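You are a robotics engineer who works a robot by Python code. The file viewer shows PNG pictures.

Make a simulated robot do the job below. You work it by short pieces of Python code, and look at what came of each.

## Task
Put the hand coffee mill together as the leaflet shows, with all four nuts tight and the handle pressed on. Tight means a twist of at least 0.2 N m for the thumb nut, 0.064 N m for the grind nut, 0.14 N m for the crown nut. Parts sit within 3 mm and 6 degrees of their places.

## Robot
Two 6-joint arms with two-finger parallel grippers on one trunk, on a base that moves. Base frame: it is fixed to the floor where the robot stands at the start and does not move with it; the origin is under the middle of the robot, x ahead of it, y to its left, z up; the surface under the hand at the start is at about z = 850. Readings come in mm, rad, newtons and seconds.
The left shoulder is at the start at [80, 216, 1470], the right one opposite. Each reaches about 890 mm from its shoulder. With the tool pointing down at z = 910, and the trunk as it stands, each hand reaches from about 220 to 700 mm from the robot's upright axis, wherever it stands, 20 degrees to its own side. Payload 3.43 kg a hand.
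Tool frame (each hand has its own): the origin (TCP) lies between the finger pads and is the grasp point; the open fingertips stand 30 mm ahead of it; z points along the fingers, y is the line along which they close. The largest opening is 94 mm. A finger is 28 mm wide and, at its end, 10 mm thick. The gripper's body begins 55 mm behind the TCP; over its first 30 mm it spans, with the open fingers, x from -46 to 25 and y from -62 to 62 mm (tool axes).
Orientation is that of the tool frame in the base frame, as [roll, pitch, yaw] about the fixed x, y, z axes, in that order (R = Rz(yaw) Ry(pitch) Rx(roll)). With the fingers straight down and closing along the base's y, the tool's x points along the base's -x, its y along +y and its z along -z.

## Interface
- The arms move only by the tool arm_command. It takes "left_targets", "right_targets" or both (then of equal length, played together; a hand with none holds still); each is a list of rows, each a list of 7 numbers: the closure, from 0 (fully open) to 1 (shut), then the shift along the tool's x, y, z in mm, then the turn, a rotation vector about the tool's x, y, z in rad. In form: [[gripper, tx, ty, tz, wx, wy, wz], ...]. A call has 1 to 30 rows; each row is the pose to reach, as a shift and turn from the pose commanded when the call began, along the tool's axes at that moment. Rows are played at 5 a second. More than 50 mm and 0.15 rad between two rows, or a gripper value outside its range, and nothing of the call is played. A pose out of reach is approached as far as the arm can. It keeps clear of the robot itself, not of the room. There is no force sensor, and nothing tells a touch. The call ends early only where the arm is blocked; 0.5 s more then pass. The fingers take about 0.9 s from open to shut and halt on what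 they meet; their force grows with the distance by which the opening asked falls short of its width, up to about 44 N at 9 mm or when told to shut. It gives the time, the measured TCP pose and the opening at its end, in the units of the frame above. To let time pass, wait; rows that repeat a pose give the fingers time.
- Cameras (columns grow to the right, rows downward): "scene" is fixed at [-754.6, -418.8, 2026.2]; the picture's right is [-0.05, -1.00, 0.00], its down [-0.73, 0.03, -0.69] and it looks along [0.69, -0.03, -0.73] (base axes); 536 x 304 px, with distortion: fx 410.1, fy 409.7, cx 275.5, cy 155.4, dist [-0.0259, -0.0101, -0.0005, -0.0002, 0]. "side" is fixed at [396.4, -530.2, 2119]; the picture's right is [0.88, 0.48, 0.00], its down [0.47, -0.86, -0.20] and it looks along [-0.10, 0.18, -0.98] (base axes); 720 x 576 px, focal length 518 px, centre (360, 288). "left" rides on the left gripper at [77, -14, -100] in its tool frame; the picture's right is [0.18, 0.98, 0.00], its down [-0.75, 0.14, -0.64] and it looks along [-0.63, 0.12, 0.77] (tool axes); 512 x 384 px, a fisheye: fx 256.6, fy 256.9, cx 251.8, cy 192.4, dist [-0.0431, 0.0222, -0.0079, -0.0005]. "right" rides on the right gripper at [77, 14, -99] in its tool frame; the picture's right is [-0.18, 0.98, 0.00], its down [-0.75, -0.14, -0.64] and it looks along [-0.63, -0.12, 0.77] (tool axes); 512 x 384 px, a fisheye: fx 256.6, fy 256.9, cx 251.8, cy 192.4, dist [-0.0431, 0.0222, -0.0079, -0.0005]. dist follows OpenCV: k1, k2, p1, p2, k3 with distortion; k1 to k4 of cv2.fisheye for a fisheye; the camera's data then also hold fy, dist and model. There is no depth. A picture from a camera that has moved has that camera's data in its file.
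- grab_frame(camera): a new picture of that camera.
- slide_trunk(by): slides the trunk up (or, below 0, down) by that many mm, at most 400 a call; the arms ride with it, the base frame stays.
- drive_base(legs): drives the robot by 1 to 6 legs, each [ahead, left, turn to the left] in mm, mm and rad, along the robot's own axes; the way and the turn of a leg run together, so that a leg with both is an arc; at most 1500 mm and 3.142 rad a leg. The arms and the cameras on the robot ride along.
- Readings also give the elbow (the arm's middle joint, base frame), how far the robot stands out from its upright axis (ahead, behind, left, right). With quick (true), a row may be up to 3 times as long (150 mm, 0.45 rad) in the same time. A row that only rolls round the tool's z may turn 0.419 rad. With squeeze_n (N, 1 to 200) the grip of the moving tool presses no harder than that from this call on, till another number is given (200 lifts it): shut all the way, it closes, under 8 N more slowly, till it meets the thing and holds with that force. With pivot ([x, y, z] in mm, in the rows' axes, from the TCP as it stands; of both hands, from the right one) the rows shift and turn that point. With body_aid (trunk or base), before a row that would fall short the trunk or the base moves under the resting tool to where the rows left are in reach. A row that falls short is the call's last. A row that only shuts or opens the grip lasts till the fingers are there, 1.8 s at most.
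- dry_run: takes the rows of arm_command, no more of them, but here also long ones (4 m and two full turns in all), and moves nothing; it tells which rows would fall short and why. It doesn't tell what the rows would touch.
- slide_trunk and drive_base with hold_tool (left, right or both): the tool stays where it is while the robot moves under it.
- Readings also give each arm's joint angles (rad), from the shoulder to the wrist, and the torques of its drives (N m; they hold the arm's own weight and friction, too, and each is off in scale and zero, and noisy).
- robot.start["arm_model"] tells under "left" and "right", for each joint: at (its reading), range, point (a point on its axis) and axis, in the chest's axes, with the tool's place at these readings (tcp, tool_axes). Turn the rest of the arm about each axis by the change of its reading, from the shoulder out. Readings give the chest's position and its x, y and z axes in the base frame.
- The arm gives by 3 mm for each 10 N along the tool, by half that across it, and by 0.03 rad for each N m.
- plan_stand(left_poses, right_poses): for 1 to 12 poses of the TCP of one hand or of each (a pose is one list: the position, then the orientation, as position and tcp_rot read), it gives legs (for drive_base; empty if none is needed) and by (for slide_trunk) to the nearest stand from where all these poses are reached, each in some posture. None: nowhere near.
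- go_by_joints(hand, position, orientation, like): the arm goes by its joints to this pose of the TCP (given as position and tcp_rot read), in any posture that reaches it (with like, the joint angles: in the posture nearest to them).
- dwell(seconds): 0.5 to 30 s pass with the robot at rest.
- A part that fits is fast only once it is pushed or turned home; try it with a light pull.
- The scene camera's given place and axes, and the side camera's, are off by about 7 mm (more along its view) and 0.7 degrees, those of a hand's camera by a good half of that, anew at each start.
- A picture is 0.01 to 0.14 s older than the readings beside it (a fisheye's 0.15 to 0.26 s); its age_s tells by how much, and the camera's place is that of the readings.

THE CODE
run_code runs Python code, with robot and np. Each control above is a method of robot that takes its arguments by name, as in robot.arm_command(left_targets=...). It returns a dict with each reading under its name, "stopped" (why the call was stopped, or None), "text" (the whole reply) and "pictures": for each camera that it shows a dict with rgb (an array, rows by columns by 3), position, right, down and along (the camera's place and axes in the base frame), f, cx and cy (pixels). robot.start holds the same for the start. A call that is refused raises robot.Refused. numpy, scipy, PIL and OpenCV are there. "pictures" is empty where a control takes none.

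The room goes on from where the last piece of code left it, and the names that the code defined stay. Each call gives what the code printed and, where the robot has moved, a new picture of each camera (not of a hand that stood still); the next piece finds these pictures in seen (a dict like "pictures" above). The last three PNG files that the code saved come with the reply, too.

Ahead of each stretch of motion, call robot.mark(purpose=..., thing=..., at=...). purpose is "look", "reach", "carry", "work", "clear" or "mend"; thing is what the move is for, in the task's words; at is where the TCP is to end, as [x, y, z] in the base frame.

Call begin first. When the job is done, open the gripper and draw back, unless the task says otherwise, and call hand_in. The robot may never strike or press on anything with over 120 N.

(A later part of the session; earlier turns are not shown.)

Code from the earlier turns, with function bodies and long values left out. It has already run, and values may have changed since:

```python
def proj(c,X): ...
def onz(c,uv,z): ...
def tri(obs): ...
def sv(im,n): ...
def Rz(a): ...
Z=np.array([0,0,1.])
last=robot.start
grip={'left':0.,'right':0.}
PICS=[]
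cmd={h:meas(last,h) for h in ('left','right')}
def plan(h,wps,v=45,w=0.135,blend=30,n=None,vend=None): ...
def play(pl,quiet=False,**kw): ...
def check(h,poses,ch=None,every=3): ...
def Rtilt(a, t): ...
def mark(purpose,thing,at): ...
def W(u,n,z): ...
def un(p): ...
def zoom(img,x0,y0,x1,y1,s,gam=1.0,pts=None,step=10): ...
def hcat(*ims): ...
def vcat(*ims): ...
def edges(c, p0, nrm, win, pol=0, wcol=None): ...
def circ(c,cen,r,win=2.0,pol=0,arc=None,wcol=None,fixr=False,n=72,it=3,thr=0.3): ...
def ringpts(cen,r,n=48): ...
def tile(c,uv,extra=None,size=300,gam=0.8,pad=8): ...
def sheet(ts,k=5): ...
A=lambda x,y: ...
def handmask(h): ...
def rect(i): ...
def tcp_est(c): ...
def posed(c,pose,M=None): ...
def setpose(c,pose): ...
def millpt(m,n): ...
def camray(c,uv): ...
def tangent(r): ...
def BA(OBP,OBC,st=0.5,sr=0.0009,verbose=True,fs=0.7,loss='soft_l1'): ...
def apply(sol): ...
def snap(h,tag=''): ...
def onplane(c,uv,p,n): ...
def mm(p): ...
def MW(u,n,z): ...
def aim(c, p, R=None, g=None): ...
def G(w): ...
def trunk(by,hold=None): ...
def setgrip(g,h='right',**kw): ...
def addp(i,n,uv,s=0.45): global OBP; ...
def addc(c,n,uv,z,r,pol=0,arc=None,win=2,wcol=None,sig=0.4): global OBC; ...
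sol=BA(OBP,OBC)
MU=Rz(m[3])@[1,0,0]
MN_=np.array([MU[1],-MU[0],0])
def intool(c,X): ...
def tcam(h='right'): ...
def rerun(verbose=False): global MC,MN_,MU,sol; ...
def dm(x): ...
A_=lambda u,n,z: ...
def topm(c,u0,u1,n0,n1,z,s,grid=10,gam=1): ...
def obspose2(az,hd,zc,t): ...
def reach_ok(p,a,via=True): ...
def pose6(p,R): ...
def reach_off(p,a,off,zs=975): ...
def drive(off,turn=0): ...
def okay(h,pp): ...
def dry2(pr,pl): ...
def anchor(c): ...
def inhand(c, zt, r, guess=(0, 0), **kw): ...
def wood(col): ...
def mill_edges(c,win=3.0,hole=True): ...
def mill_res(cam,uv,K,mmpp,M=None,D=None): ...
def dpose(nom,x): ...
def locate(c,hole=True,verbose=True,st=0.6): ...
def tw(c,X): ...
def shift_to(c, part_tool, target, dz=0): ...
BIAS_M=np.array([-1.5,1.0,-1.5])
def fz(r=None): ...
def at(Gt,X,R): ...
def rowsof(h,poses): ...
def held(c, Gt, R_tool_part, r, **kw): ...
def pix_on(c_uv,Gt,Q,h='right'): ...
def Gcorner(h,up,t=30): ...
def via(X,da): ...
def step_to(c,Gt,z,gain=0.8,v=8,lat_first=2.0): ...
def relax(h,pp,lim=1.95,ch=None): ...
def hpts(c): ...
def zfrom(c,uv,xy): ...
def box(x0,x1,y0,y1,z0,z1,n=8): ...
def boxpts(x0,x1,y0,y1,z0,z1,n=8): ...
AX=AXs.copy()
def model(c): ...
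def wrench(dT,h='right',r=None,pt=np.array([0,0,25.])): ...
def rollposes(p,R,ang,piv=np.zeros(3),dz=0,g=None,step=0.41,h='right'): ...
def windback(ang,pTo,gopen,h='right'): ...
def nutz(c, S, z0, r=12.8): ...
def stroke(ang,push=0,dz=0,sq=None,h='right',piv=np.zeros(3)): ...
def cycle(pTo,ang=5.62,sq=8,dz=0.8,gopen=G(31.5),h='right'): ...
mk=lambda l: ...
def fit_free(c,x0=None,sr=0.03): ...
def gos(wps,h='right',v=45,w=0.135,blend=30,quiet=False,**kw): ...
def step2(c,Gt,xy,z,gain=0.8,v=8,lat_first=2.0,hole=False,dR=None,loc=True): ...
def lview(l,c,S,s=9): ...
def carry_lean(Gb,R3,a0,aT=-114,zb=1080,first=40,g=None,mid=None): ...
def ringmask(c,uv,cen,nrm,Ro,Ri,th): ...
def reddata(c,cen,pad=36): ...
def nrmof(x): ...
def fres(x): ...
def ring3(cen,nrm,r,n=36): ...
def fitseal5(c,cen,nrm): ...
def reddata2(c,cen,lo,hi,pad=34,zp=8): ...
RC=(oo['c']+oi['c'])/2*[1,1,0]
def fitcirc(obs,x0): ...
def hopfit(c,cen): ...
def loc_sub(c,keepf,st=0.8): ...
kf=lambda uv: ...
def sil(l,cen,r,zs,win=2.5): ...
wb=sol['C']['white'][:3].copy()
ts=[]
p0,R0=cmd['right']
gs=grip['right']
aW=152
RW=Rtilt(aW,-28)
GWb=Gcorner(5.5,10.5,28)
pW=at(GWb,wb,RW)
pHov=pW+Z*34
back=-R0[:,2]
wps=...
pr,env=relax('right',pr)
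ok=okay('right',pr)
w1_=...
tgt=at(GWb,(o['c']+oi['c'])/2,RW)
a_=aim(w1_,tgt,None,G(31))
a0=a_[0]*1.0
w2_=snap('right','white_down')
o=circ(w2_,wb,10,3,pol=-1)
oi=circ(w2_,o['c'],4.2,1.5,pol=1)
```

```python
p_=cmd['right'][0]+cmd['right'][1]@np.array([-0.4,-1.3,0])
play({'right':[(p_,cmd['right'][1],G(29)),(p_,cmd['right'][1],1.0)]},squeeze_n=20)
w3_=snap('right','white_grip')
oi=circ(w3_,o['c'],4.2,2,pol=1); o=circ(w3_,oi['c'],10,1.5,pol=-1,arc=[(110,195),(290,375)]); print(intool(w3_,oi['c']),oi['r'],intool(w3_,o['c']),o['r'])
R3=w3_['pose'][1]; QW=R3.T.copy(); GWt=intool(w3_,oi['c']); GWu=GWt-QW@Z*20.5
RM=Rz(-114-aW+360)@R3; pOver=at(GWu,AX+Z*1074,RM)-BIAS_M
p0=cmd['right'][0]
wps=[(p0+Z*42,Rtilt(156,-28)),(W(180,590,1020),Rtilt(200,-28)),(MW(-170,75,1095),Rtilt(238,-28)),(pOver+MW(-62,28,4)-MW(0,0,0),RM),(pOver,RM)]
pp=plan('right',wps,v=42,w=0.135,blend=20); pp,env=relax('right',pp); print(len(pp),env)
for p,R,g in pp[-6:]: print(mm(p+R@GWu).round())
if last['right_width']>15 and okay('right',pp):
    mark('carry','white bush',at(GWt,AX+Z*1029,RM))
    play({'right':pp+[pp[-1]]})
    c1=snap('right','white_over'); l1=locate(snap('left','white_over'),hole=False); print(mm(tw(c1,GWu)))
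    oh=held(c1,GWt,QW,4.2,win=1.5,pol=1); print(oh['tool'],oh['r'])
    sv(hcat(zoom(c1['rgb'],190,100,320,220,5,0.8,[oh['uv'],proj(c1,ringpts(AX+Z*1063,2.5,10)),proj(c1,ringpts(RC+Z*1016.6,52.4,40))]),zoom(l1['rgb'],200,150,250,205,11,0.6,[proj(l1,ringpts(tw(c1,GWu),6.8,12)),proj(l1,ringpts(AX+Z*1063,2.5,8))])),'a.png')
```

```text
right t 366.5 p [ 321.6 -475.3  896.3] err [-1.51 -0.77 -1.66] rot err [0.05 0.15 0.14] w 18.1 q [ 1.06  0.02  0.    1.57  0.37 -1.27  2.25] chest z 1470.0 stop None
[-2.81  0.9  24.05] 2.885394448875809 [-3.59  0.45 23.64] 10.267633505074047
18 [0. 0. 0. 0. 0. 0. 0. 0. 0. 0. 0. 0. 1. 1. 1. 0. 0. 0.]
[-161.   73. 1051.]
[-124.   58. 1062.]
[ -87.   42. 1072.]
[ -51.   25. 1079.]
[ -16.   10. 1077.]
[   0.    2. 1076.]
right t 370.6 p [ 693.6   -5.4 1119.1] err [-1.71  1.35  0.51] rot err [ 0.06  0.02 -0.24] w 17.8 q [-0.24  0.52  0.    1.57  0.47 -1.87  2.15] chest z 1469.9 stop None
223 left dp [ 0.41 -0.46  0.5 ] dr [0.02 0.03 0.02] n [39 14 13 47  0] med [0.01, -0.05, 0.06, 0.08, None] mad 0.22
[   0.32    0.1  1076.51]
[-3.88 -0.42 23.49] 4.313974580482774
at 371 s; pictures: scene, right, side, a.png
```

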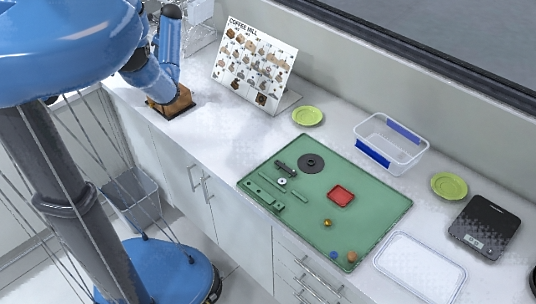

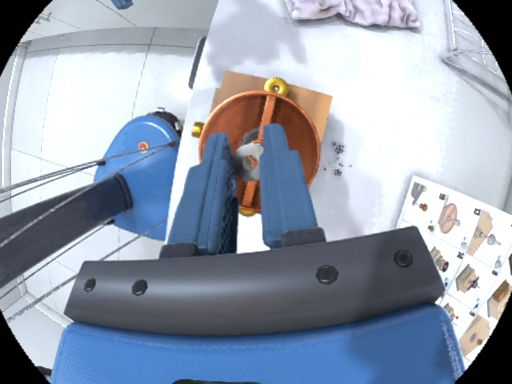

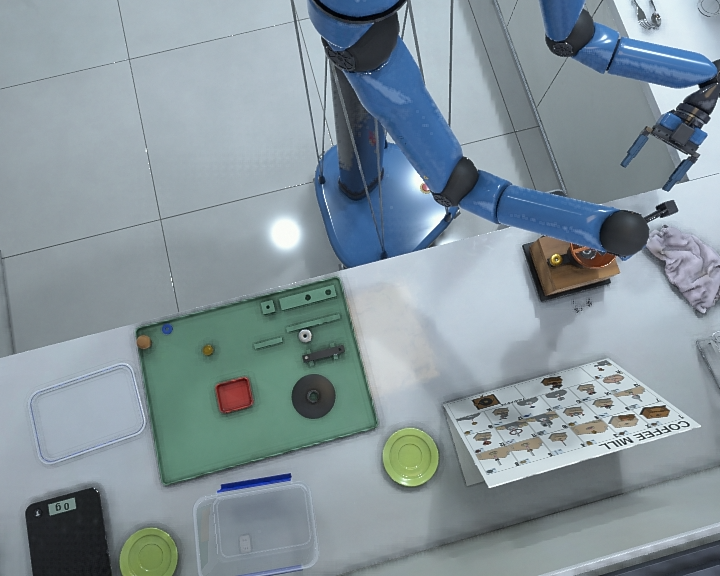

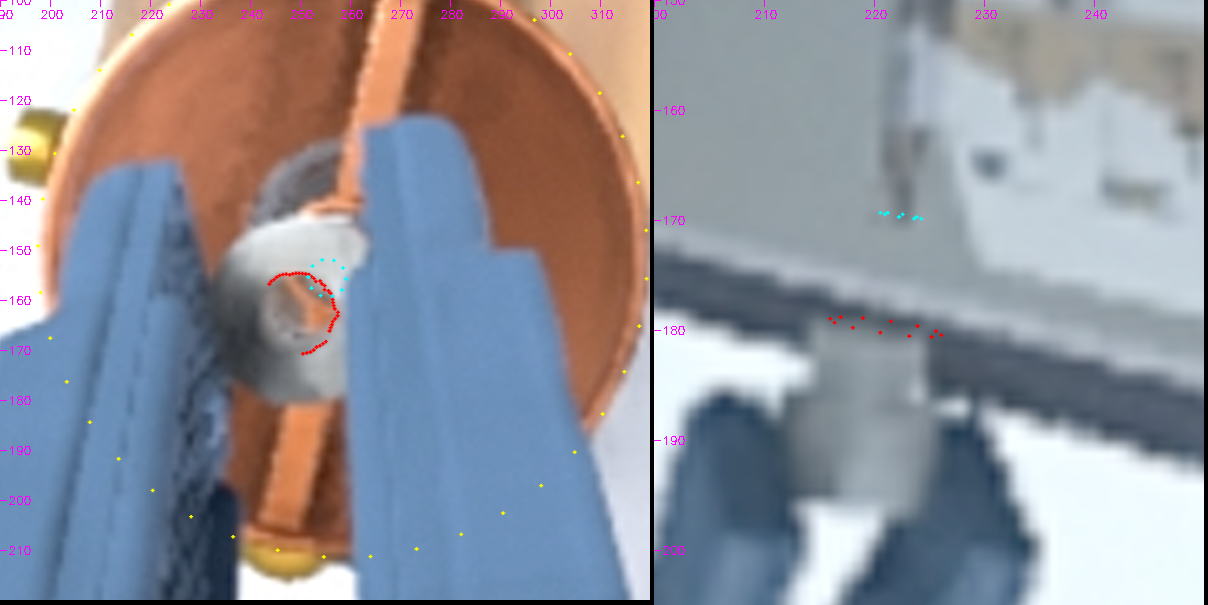

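```python
oo_=held(c1,np.array([-3.9,-0.3,23.5]),QW,10,win=1.2,arc=[(115,185),(300,360)]); print(oo_['tool'],oo_['r'],oo_['rms'])
oh=held(c1,np.array([-3.9,-0.3,23.5]),QW,4.3,win=1.0); print(oh['tool'],oh['r'],oh['rms'])
GWt=(oo_['tool']+oh['tool'])/2; GWu=GWt-QW@Z*20.5
def loc2(c,st=0.8):
    setpose(c,tcp_est(c))
    kf2=lambda uv:(np.linalg.norm((onz(c,uv,1016.6)-RC)[:,:2],axis=1)>55.5)&(uv[:,1]<232)&~((uv[:,0]>165)&(uv[:,0]<335)&(uv[:,1]>120))
    return loc_sub(c,kf2,st)
loc2(c1); print(mm(tw(c1,GWu)))
orim=circ(c1,RC+Z*1016.6,52.4,2,wcol=np.array([-1,0.6,0.6]),arc=[(-30,20),(110,170)]); print(mm(orim['c']),orim['r'])
T0=fz()
c2=step2(c1,GWu,AX,1066.5,gain=0.7,v=6,lat_first=2,loc=False); loc2(c2); print(mm(tw(c2,GWu)))
l2=locate(snap('left','white_near'),hole=False,verbose=False)
sv(hcat(zoom(c2['rgb'],220,130,280,195,9,0.9,[proj(c2,ringpts(AX+Z*1063,2.5,10)),proj(c2,ringpts(tw(c2,GWt),4.3,14)),proj(c2,ringpts(tw(c2,GWu),4.3,14))]),zoom(l2['rgb'],200,150,250,205,11,0.6,[proj(l2,ringpts(tw(c2,GWu),6.8,12)),proj(l2,ringpts(AX+Z*1063,2.5,8))])),'a.png')
```

```text
[-3.72  1.06 23.6 ] 10.221015274906401 0.24083558402966254
[-3.77 -0.09 23.57] 4.047981129034307 0.24418026190997277
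dp [-0.07 -0.32 -0.22] [38  0  8  8] mad 0.12
[  -1.09    0.3  1076.27]
[  -1.47    0.44 1016.6 ] 52.49562691365995
off [-1.31  0.74] z 1064.39 F [-0.1 -0.1  0.8] raw z 1064.4 cmd z 1065.7
dp [-0.07  0.2  -0.14] [38  0  8  8] mad 0.14
[  -1.19    0.78 1064.25]
at 372 s; pictures: scene, right, side, a.png
```

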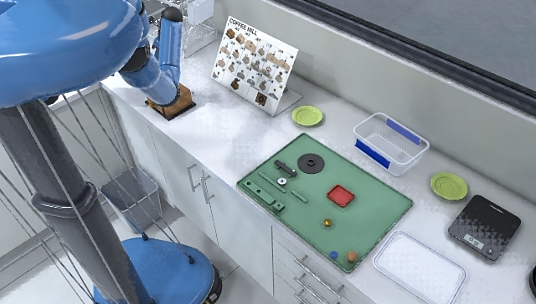

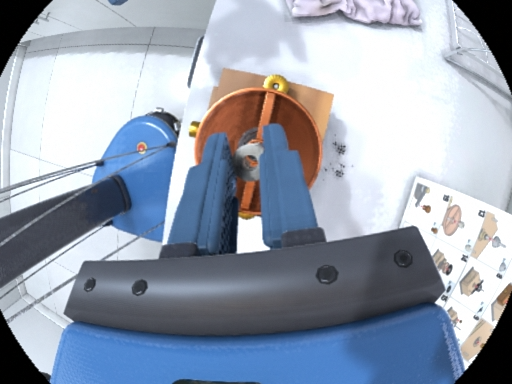

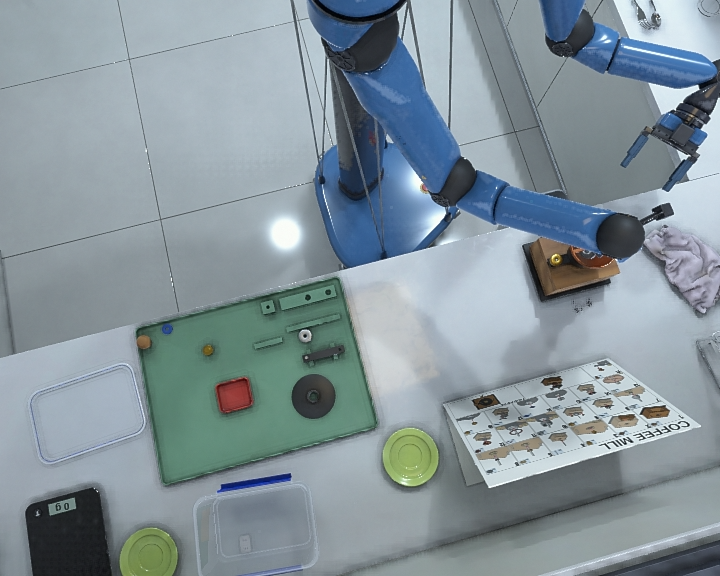

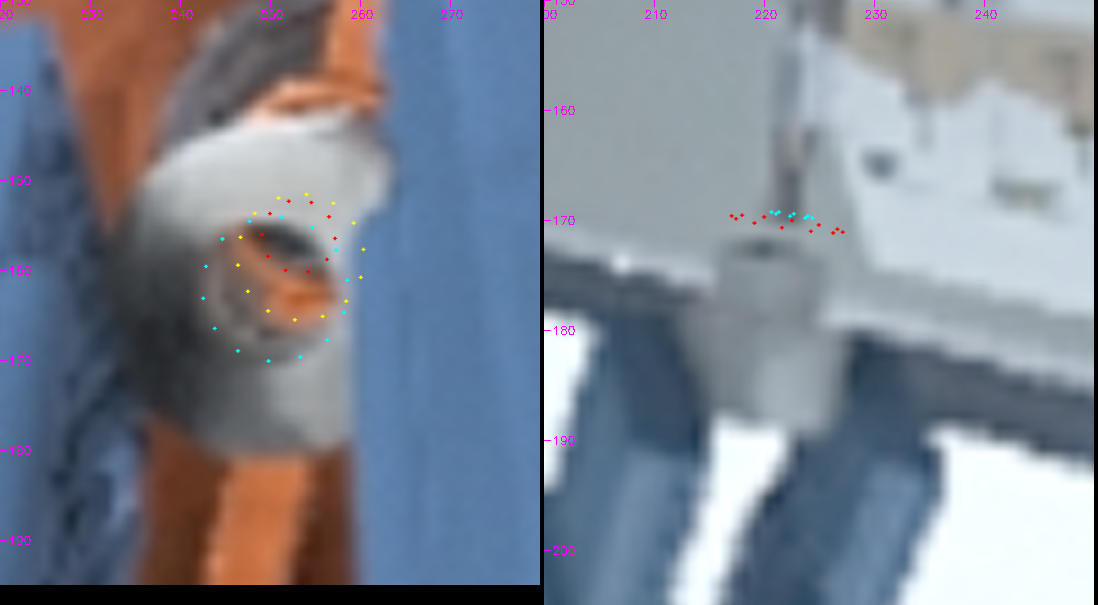

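```python
base=cmd['right'][0]+MU*1.9+MN_*0.1
gos([(base-Z*0.7,),(base-Z*2.6,)],v=3,blend=1)
c3=loc2(snap('right','white_near2')); print(mm(tw(c3,GWu)),wrench(fz()-T0))
l3=locate(snap('left','white_near2'),hole=False,verbose=False)
def wview(c,l): return hcat(zoom(c['rgb'],225,135,275,190,11,0.9,[proj(c,ringpts(AX+Z*1063,2.5,10)),proj(c,ringpts(tw(c,GWt),4.3,14)),proj(c,ringpts(tw(c,GWu),4.3,14))]),zoom(l['rgb'],200,130,250,195,9.3,0.6,[proj(l,ringpts(tw(c,GWu),6.8,12)),proj(l,ringpts(AX+Z*1063,2.5,8))]))
sv(wview(c3,l3),'a.png')
```

```text
right t 372.4 p [ 695.3   -4.1 1105. ] err [-2.    0.86 -1.22] rot err [ 0.09  0.07 -0.21] w 17.8 q [-0.24  0.51  0.    1.54  0.46 -1.83  2.13] chest z 1469.9 stop None
dp [ 0.42  0.2  -0.48] [37  0  8  7] mad 0.14
[   1.06    0.8  1060.86] [-0.5 -0.2  0.9]
at 372 s; pictures: scene, right, side, a.png
```

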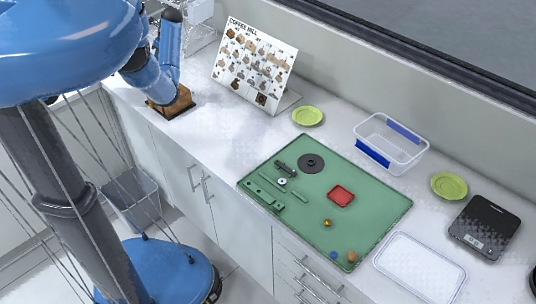

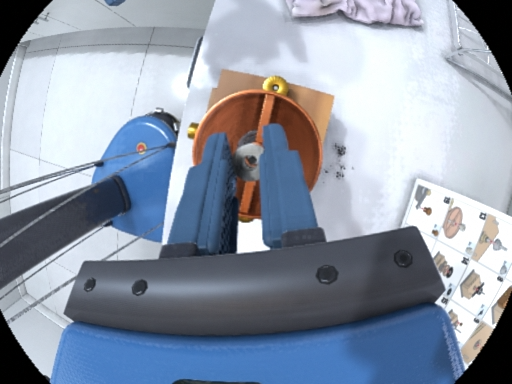

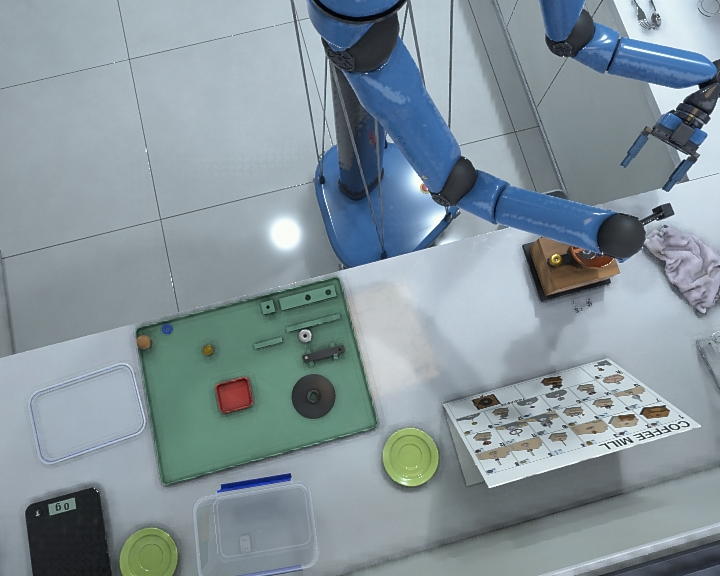

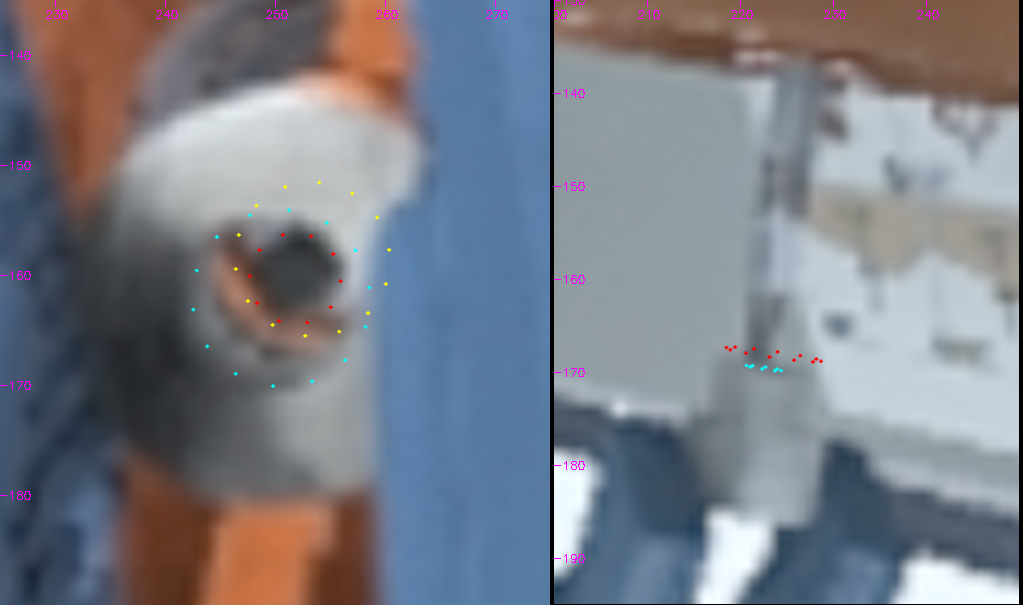

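```python
XY0=tw(c3,GWu)*[1,1,0]; zoff=1063.3-tw(c3,GWu)[2]
def down(dz,v=5,lat=None):
    p=cmd['right'][0]+(lat if lat is not None else 0)
    gos([(p-Z*min(1,dz/2),),(p-Z*dz,)],v=v,blend=1,quiet=True); F=wrench(fz()-T0); print('down',dz,'F',F,'z',last['right_position'][2],'cmd',cmd['right'][0][2].round(1)); return F
F=down(15)
c4=loc2(snap('right','white_in1')); print(mm(tw(c4,GWu))-mm(XY0))
if F[2]<3:
    e=(tw(c4,GWu)-XY0)*[1,1,0]
    F=down(9,lat=-e*0.5)
    c4=loc2(snap('right','white_in2')); print(mm(tw(c4,GWu))-mm(XY0))
l4=locate(snap('left','white_in'),hole=False,verbose=False)
sv(wview(c4,l4),'a.png')
```

```text
down 15 F [-0.4 -0.2  0.3] z 1088.3 cmd 1091.2
dp [-0.15 -0.3  -0.38] [37  0  8  6] mad 0.13
[  -0.74    0.23 1045.52]
down 9 F [-0.3  0.   0.6] z 1080.6 cmd 1082.2
dp [ 0.88  0.31 -0.25] [37  0  8  7] mad 0.11
[   0.16   -0.2  1037.5 ]
at 374 s; pictures: scene, right, side, a.png
```

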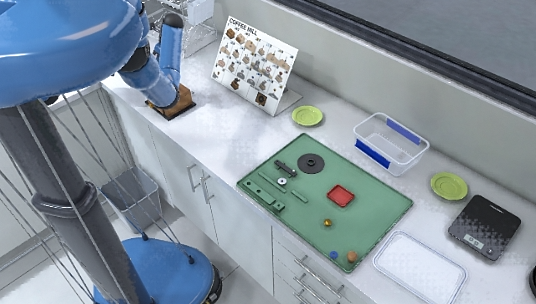

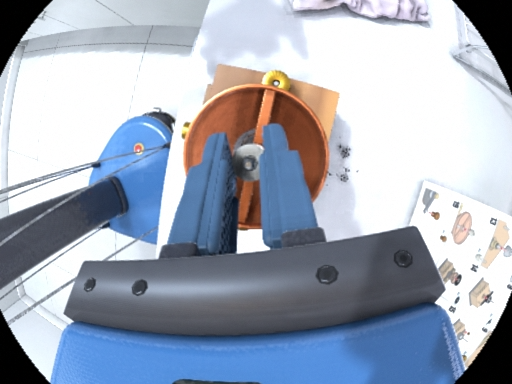

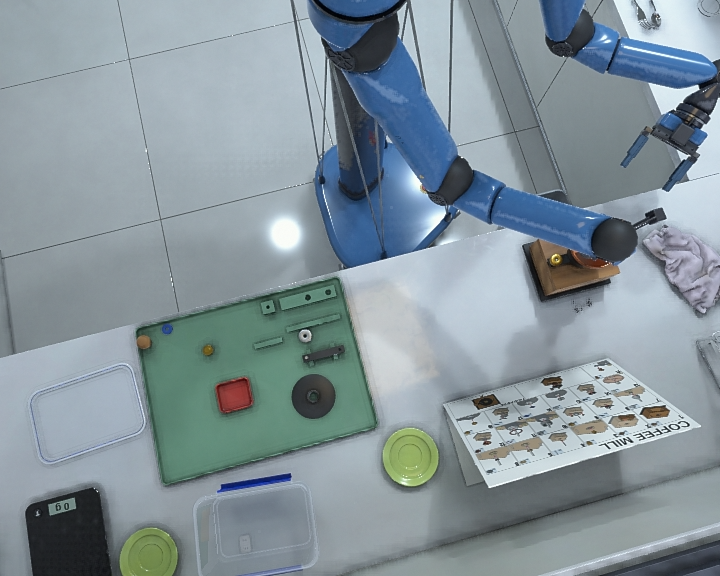

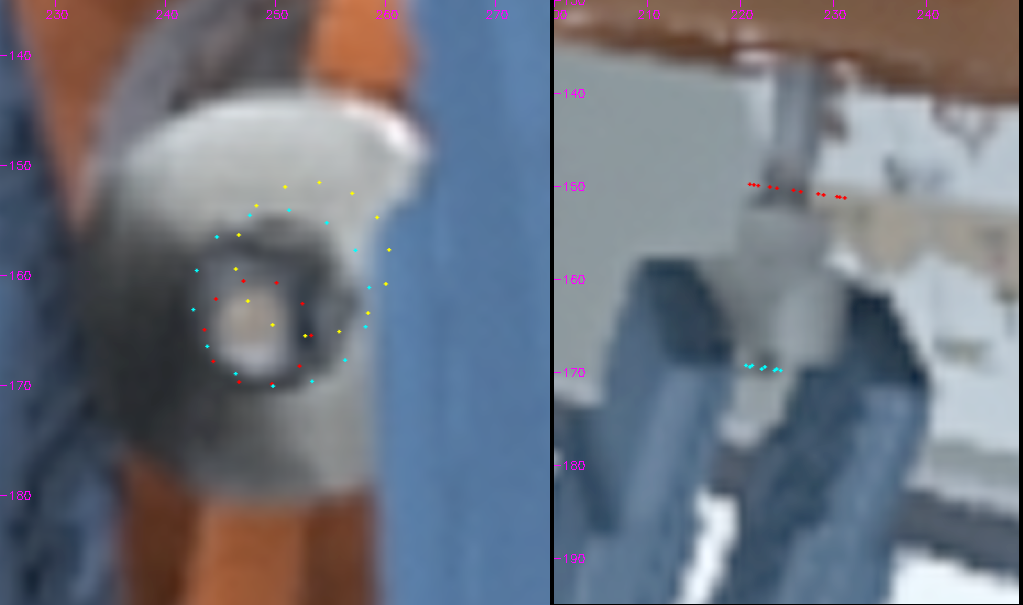

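```python
F=down(20.5,v=8)
c5=loc2(snap('right','white_hub')); print(mm(tw(c5,GWu)),mm(XY0))
orim=circ(c5,RC+Z*1016.6,52.4,2,wcol=np.array([-1,0.6,0.6]),arc=[(-20,20),(60,170)]); print('rim',mm(orim['c']),orim['r'],orim['rms'])
l5=locate(snap('left','white_hub'),hole=False,verbose=False)
sv(hcat(zoom(c5['rgb'],160,60,350,245,3.4,0.9,[orim['uv']]),zoom(l5['rgb'],200,125,250,180,11,0.6)),'a.png')
```

```text
down 20.5 F [-1.2 -0.5  3. ] z 1060.2 cmd 1061.7
dp [ 0.94  0.53 -0.15] [37  0 12  6] mad 0.10
[   1.47    0.71 1016.79] [1.06 0.8  0.  ]
rim [  -1.36    0.67 1016.6 ] 52.26742802292605 0.20840846241321076
at 376 s; pictures: scene, right, side, a.png
```

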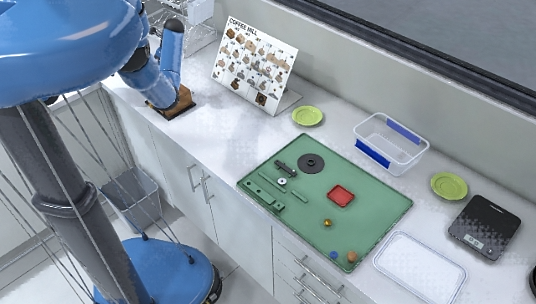

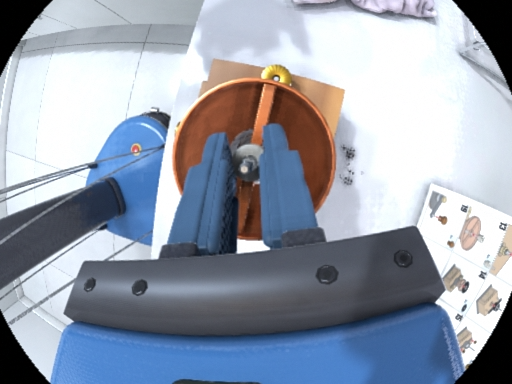

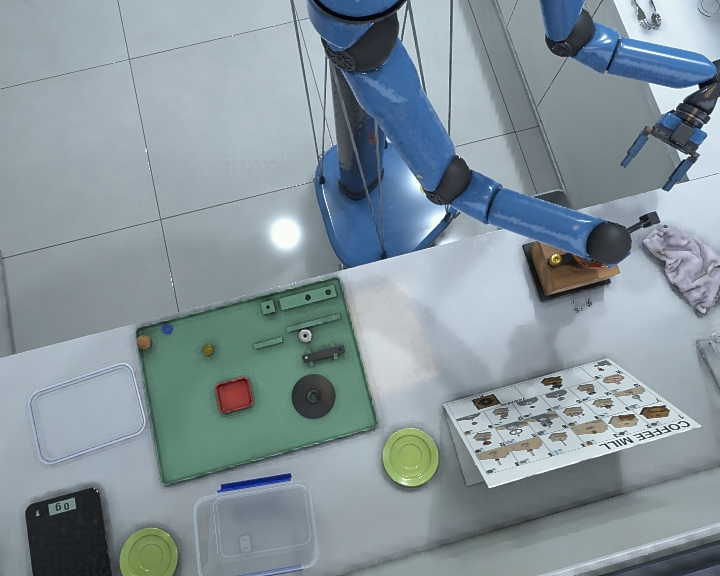

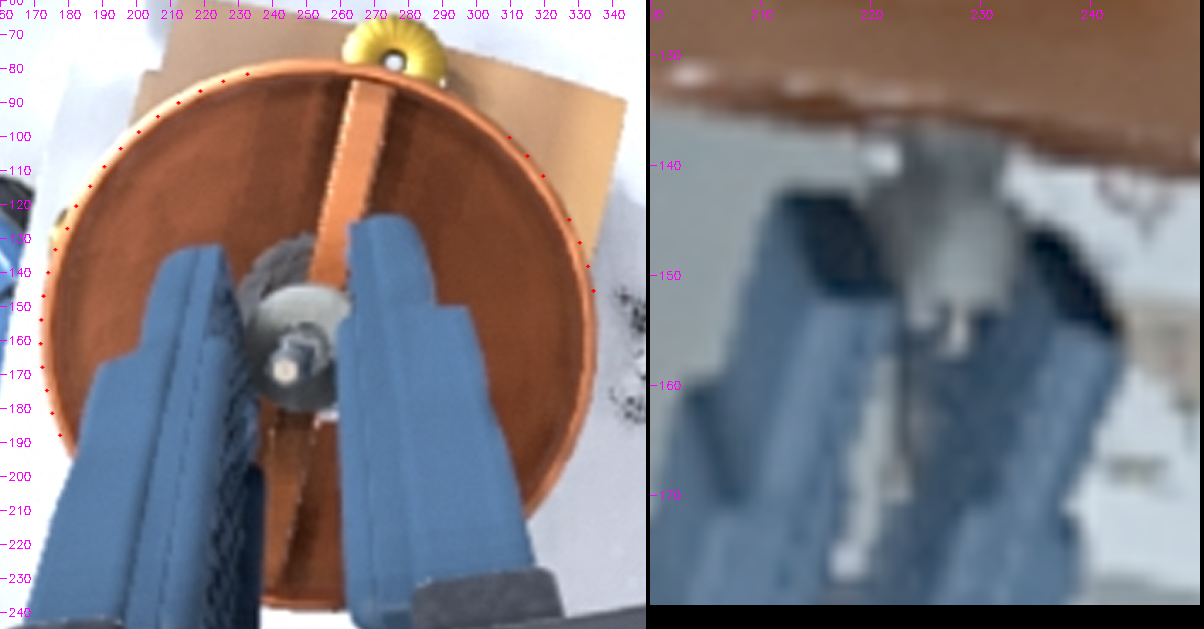

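```python
oi_=circ(c5,RC+Z*1016.6,49.3,2,pol=1,arc=[(-60,50),(75,185),(235,258)]); print('inner rim',mm(oi_['c']),oi_['r'],oi_['rms'],oi_['n'])
orim=circ(c5,RC+Z*1016.6,52.4,1.8,arc=[(-55,50),(85,185),(237,256)],wcol=np.array([0,0.3,1.])); print('rim',mm(orim['c']),orim['r'],orim['rms'],orim['n'])
ob=circ(c5,tw(c5,GWt),10,1.3,arc=[(30,110),(215,280)]); print('bush top',mm(ob['c']),ob['r'],ob['rms'],intool(c5,ob['c']))
ot=circ(c5,onz(c5,np.array([244,169.]),1063),2.3,1.0,pol=-1); print('tip',mm(ot['c']),ot['r'])
sv(zoom(c5['rgb'],160,60,350,245,5,0.9,[orim['uv'],oi_['uv'],ob['uv'],ot['uv']]),'a.png')
```

```text
inner rim [  -0.16   -0.23 1016.6 ] 49.87526107627071 0.12443240355823441 42
rim [  -0.09    0.17 1016.6 ] 52.10297472306891 0.14310300879746102 29
bush top [   1.12    0.58 1037.29] 10.17719422519257 0.13902207976675832 [-3.97  0.21 23.47]
tip [   1.03    0.08 1063.  ] 1.5305885221541027
at 376 s; pictures: a.png
```

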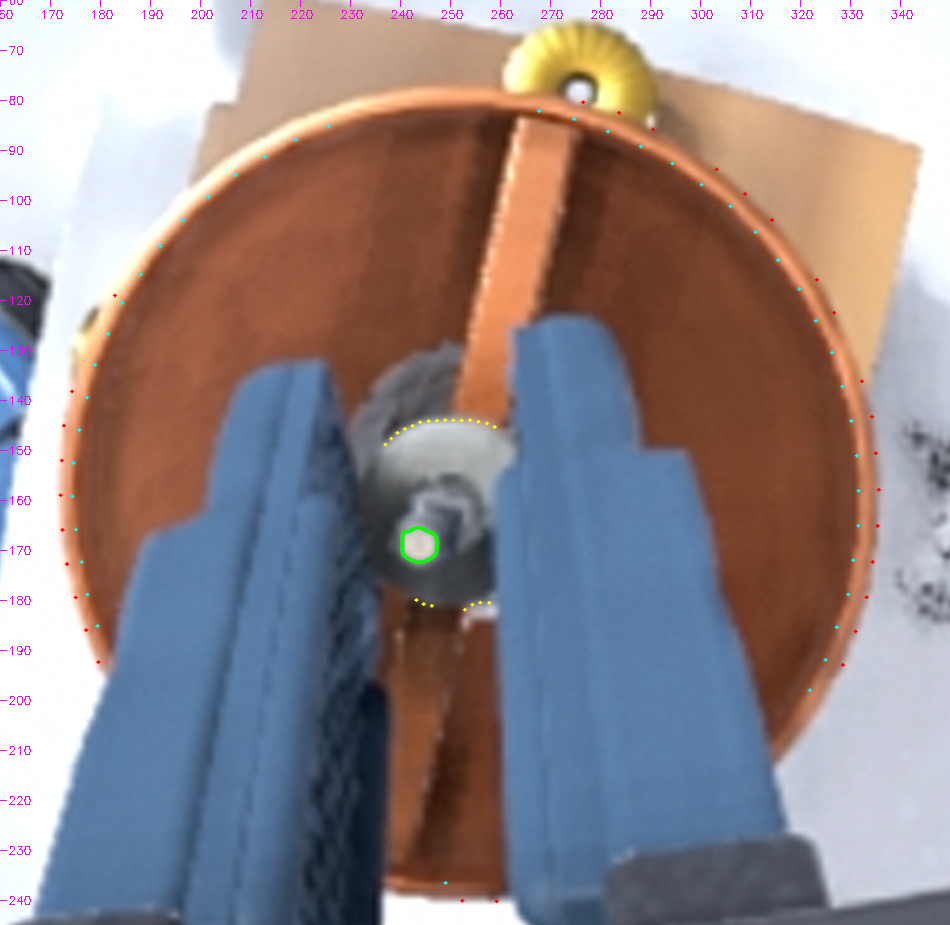

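```python
F=down(3.5,v=3,lat=-MU*1.0-MN_*0.4)
c6=loc2(snap('right','white_hub2')); print(mm(tw(c6,GWu)))
if F[2]<4.5:
    F=down(5,v=3)
    c6=loc2(snap('right','white_hub3')); print(mm(tw(c6,GWu)))
l6=locate(snap('left','white_hub'),hole=False,verbose=False)
sv(hcat(zoom(c6['rgb'],210,120,290,200,7,0.9),zoom(l6['rgb'],200,125,250,180,11,0.6)),'a.png')
```

```text
down 3.5 F [-0.1  0.   0.1] z 1056.2 cmd 1058.2
dp [-0.87 -0.06 -0.82] [37  0 12  6] mad 0.09
[   0.44    0.05 1012.72]
down 5 F [-0.6  0.   6.5] z 1053.8 cmd 1053.2
dp [ 1.16  0.26 -0.66] [37  0 11  6] mad 0.10
[   0.93    0.72 1010.86]
at 378 s; pictures: scene, right, side, a.png
```

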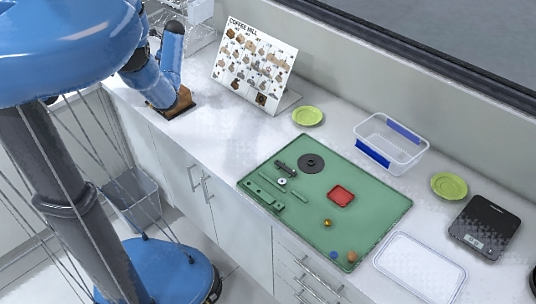

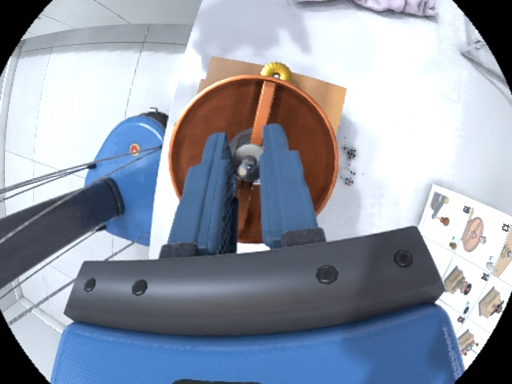

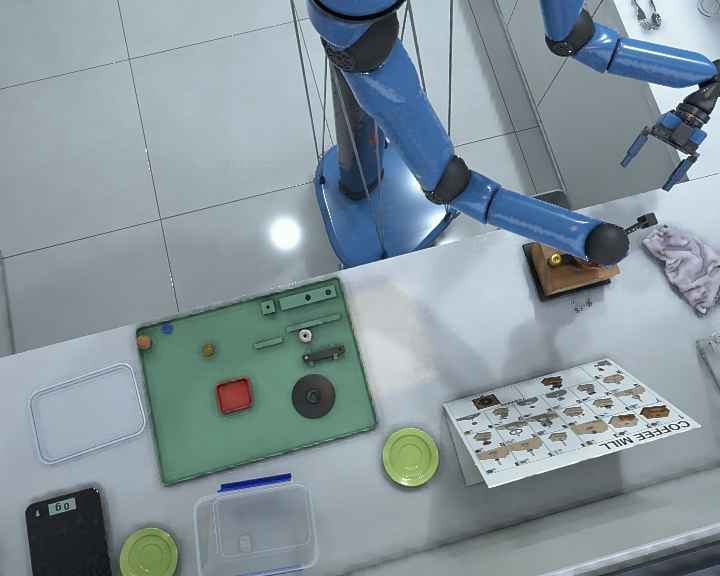

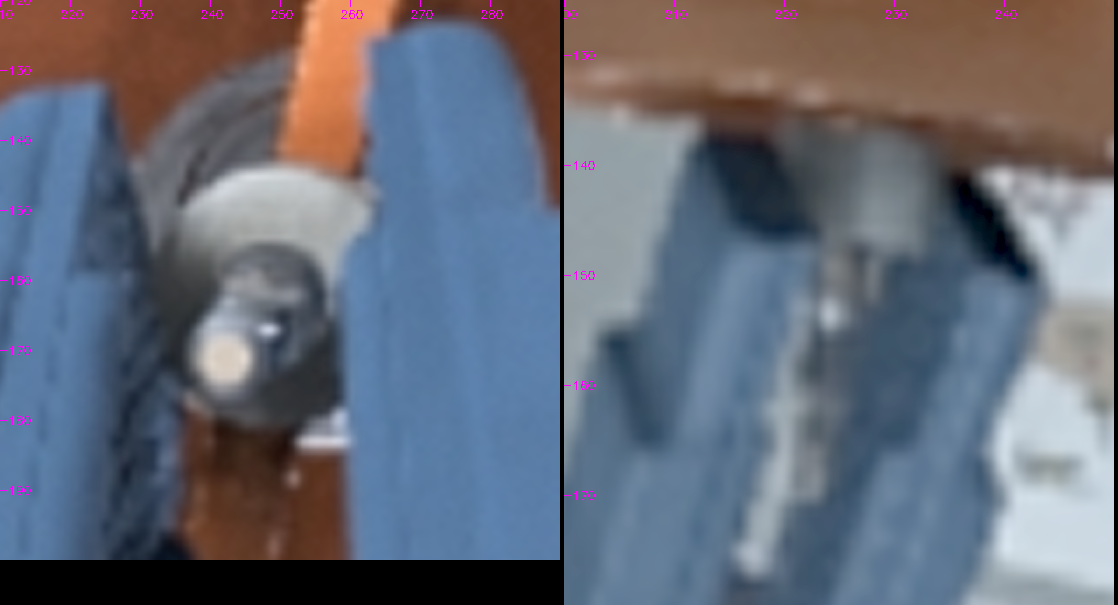

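```python
def scale(l,zs,off=12): return proj(l,np.array([AX+Z*z+np.array([off,0,0]) for z in zs]))
A=zoom(PICS[219]['rgb'],208,128,246,156,12,0.7,[scale(PICS[219],range(1012,1040,4),16)])
B=zoom(PICS[223]['rgb'],202,174,240,202,12,0.7,[scale(PICS[223],range(1072,1100,4),14)])
C=zoom(l5['rgb'],208,128,246,156,12,0.7,[scale(l5,range(1012,1044,4),16)])
D=zoom(l6['rgb'],208,128,246,156,12,0.7,[scale(l6,range(1012,1040,4),16)])
sv(vcat(hcat(A,B),hcat(C,D)),'a.png'); print(l6['position'])
```

```text
[ 724.85  339.21 1039.25]
at 378 s; pictures: a.png
```

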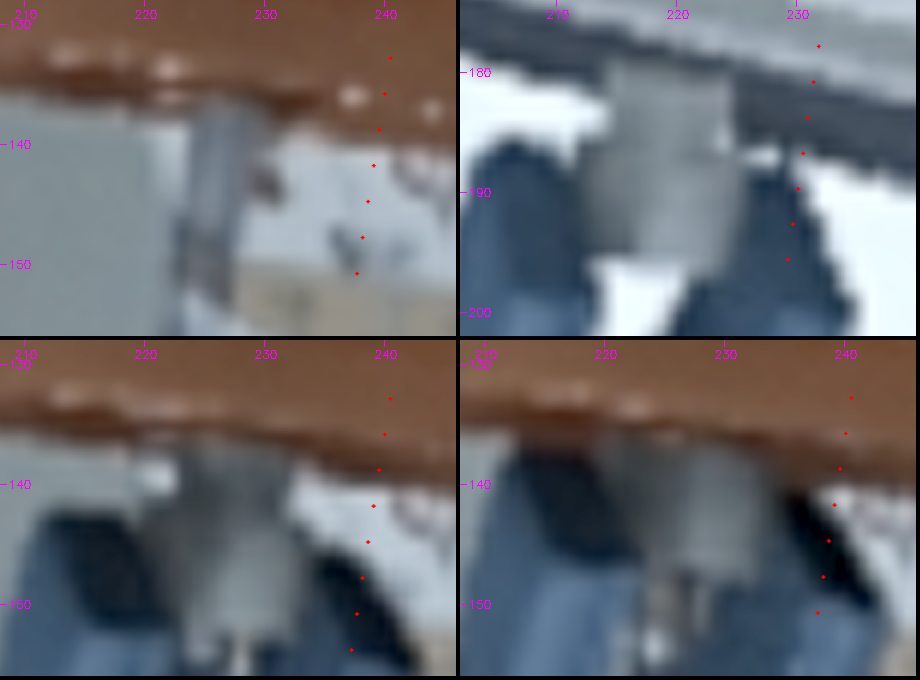

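```python
print([(c['id'],c['tag']) for c in (w1_,w2_,w3_)])
sv(hcat(zoom(w1_['rgb'],315,35,450,180,4,0.55),zoom(w2_['rgb'],330,25,470,190,3.6,0.55)),'a.png')
sv(hcat(zoom(PICS[152]['rgb'],15,170,110,260,6,0.55),zoom(PICS[154]['rgb'],0,190,95,280,6,0.55)),'b.png')
sv(hcat(zoom(PICS[10]['rgb'],355,0,425,60,8,1.1,step=0)[::-1,::-1],zoom(PICS[10]['rgb'],280,0,345,45,9,1.1,step=0)[::-1,::-1]),'c.png')
```

```text
[(218, 'white_hover'), (220, 'white_down'), (221, 'white_grip')]
at 378 s; pictures: a.png, b.png, c.png
```

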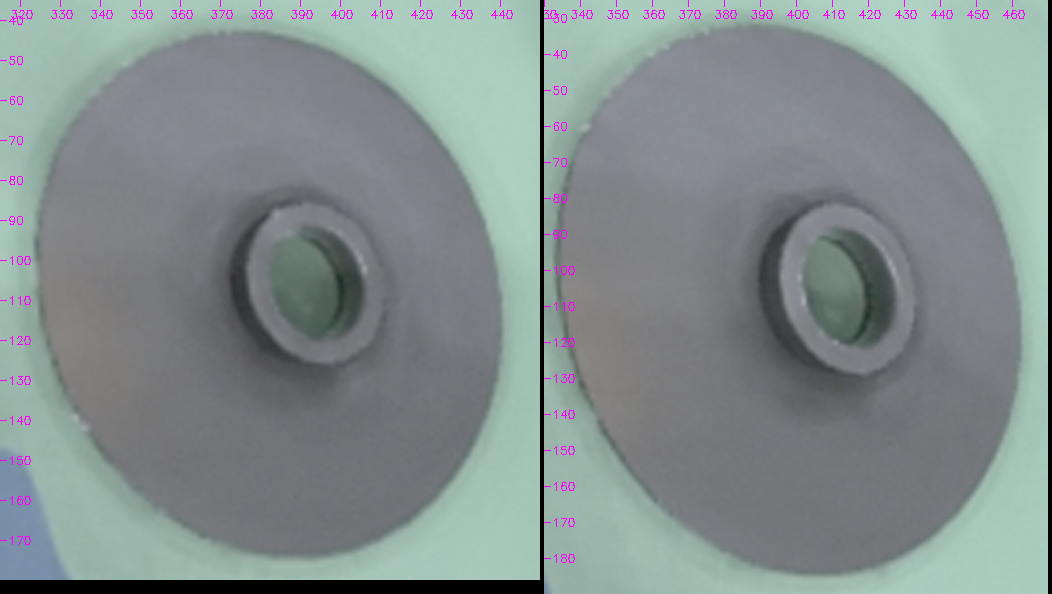

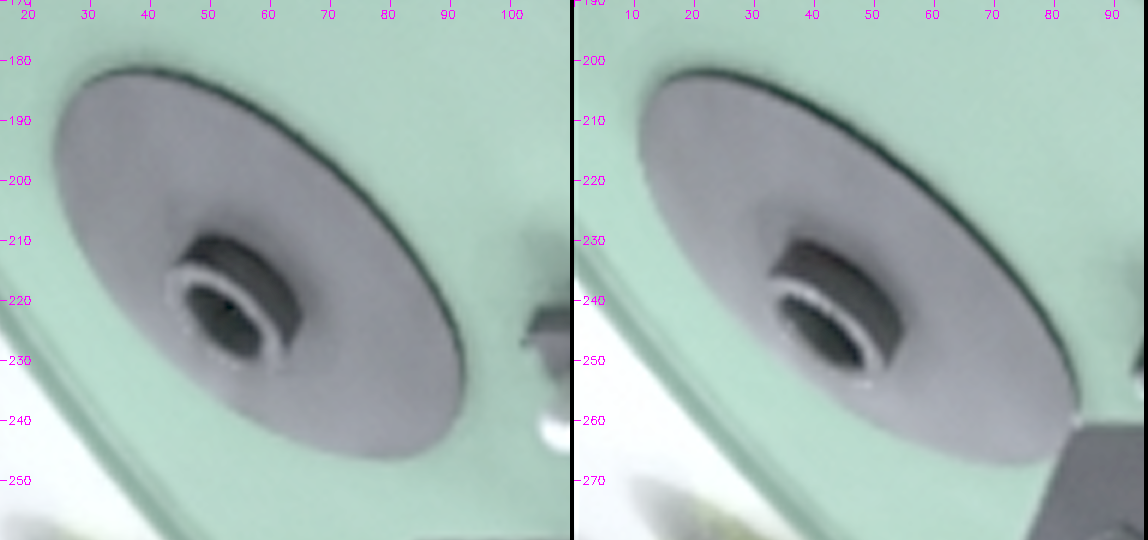

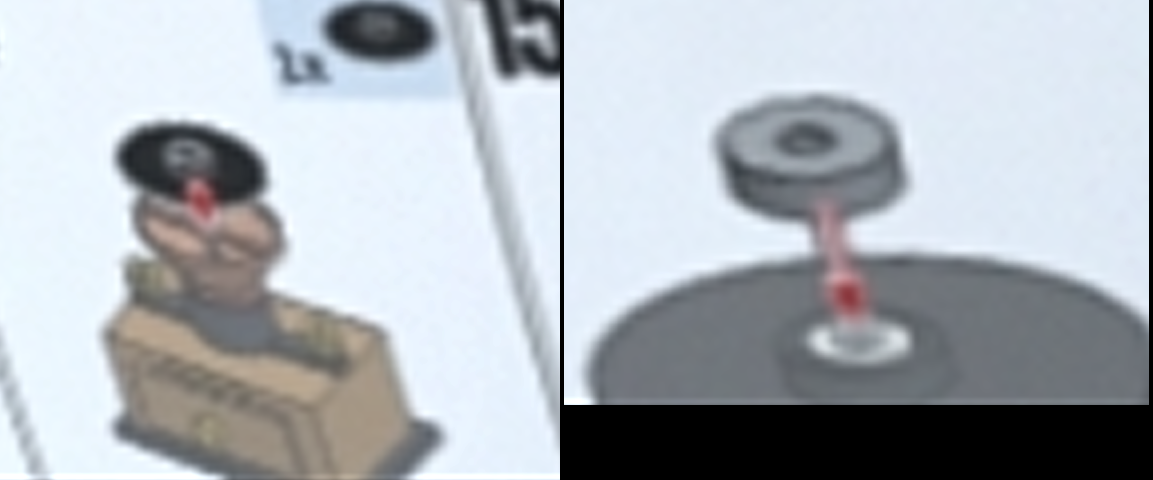

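```python
X,e=tri([(w1_,(394,105.5)),(w2_,(414.3,105)),(PICS[152],(52.3,223.3)),(PICS[154],(41.5,245.2))]); print(un(X),e); LH=X
for c in (w1_,w2_):
    oe=circ(c,sol['C']['lid'][:3],53.5,2.5,pol=1); oi=circ(c,LH,10.5,1.5,wcol=np.array([1,-1,0.3])); print(un(oe['c']),oe['r'],un(oi['c']),oi['r'])
L0=sol['C']['lid'][:3]*[1,1,0]
ts=[tile(c,proj(c,ringpts(LH,15,24)),[proj(c,ringpts(LH,10.5,24)),proj(c,ringpts(LH*[1,1,0]+Z*856,15,24))],size=380,pad=12,gam=0.55) for c in (w2_,PICS[152],PICS[154])]
sv(hcat(*ts),'a.png')
```

```text
[-177.87  634.17  864.4 ] [array([-0. ,  0.2]), array([ 1. , -0.9]), array([0.7, 0.2]), array([-0.1, -0.2])]
[-178.28  634.4   854.74] 53.629927253070406 [-178.32  634.33  864.4 ] 10.664675011643622
[-177.66  633.59  854.74] 53.559890188338734 [-177.83  633.64  864.4 ] 10.559541573189046
at 378 s; pictures: a.png
```

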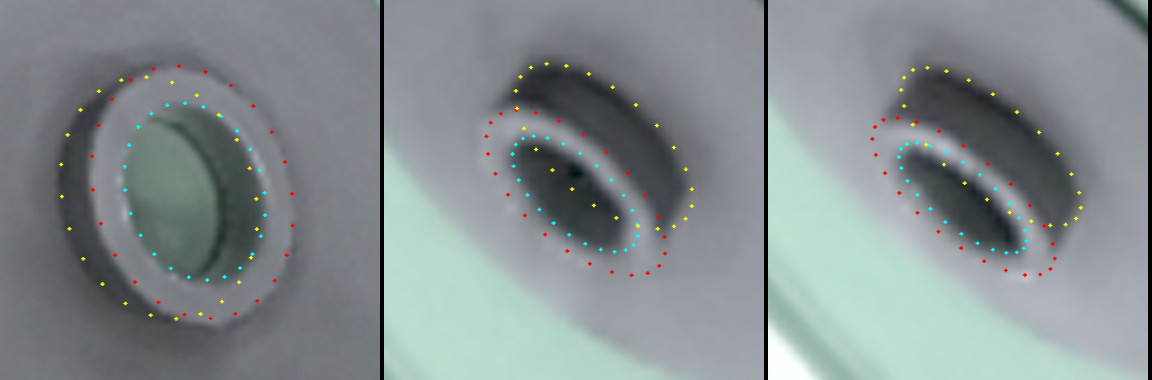

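```python
p0,R0=cmd['right']; gs=grip['right']; grip['right']=G(32)
LH=W(-177.8,634.0,864.4); aL=165; tL=18; RL=Rtilt(aL,-tL); GL=Gcorner(6,7.3,tL); pL=at(GL,LH,RL); pHov=pL+Z*30
d=Rz(-114)@[1,0,0]
wps=[(p0+d*24+Z*24,R0,G(32)),(p0+d*110+Z*20,Rtilt(-122,-27),G(38)),(W(190,595,1020),Rtilt(-150,-24),G(44)),(pHov+W(90,-10,35),Rtilt(-188,-19)),(pHov,RL)]
pr=plan('right',wps,v=44,w=0.135,blend=14); pr,env=relax('right',pr); pr.append(pr[-1]); print(len(pr),env)
check('right',[(pL,RL,0)])
ok=okay('right',pr); grip['right']=gs
if ok:
    mark('clear','white bush',p0+d*24+Z*24)
    play({'right':[(p0+Z*1.5,R0,G(28)),(p0+Z*2,R0,G(32)),(p0+Z*2,R0,G(32))]},quiet=True)
    mark('reach','lid',pL)
    play({'right':pr})
    d1=snap('right','lid_hover'); l1=locate(snap('left','white_done'),hole=False)
    oi=circ(d1,LH,10.6,2.5,wcol=np.array([1,-1,0.3])); oe=circ(d1,LH*[1,1,0]+Z*855,53.5,3,pol=1,arc=[(270,420)]); print(un(oi['c']),oi['r'],un(oe['c']),oe['r'],intool(d1,oi['c']))
    sv(hcat(tile(d1,oe['uv'],[oi['uv']],size=600,pad=20,gam=0.6),zoom(l1['rgb'],200,120,255,175,10,0.6,[scale(l1,range(1012,1044,4),16)])),'a.png')
```

```text
19 [0. 0. 0. 0. 0. 0. 0. 0. 0. 0. 0. 0. 0. 0. 0. 0. 0. 0.]
0 [ 296. -587.  890.] q [ 1.13  0.45  1.01  0.29 -1.33  1.95] e 0.0 elb [ 181. -264. 1159.] wr [ 235. -570. 1085.]
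right t 383.2 p [ 294.7 -587.3  919.5] err [-1.67 -0.77 -0.46] rot err [-0.08  0.03  0.13] w 43.6 q [ 1.13  0.42  0.    1.13  0.29 -1.43  1.98] chest z 1469.1 stop None
237 left dp [ 0.37 -0.62  0.25] dr [0.04 0.03 0.02] n [38 16 15 47  0] med [0.01, 0.14, 0.38, 0.08, None] mad 0.26
[-176.89  634.52  864.4 ] 11.039697828455326 [-177.08  634.52  855.  ] 53.26228405111813 [-13.81  -2.23  52.97]
at 383 s; pictures: scene, right, side, a.png
```

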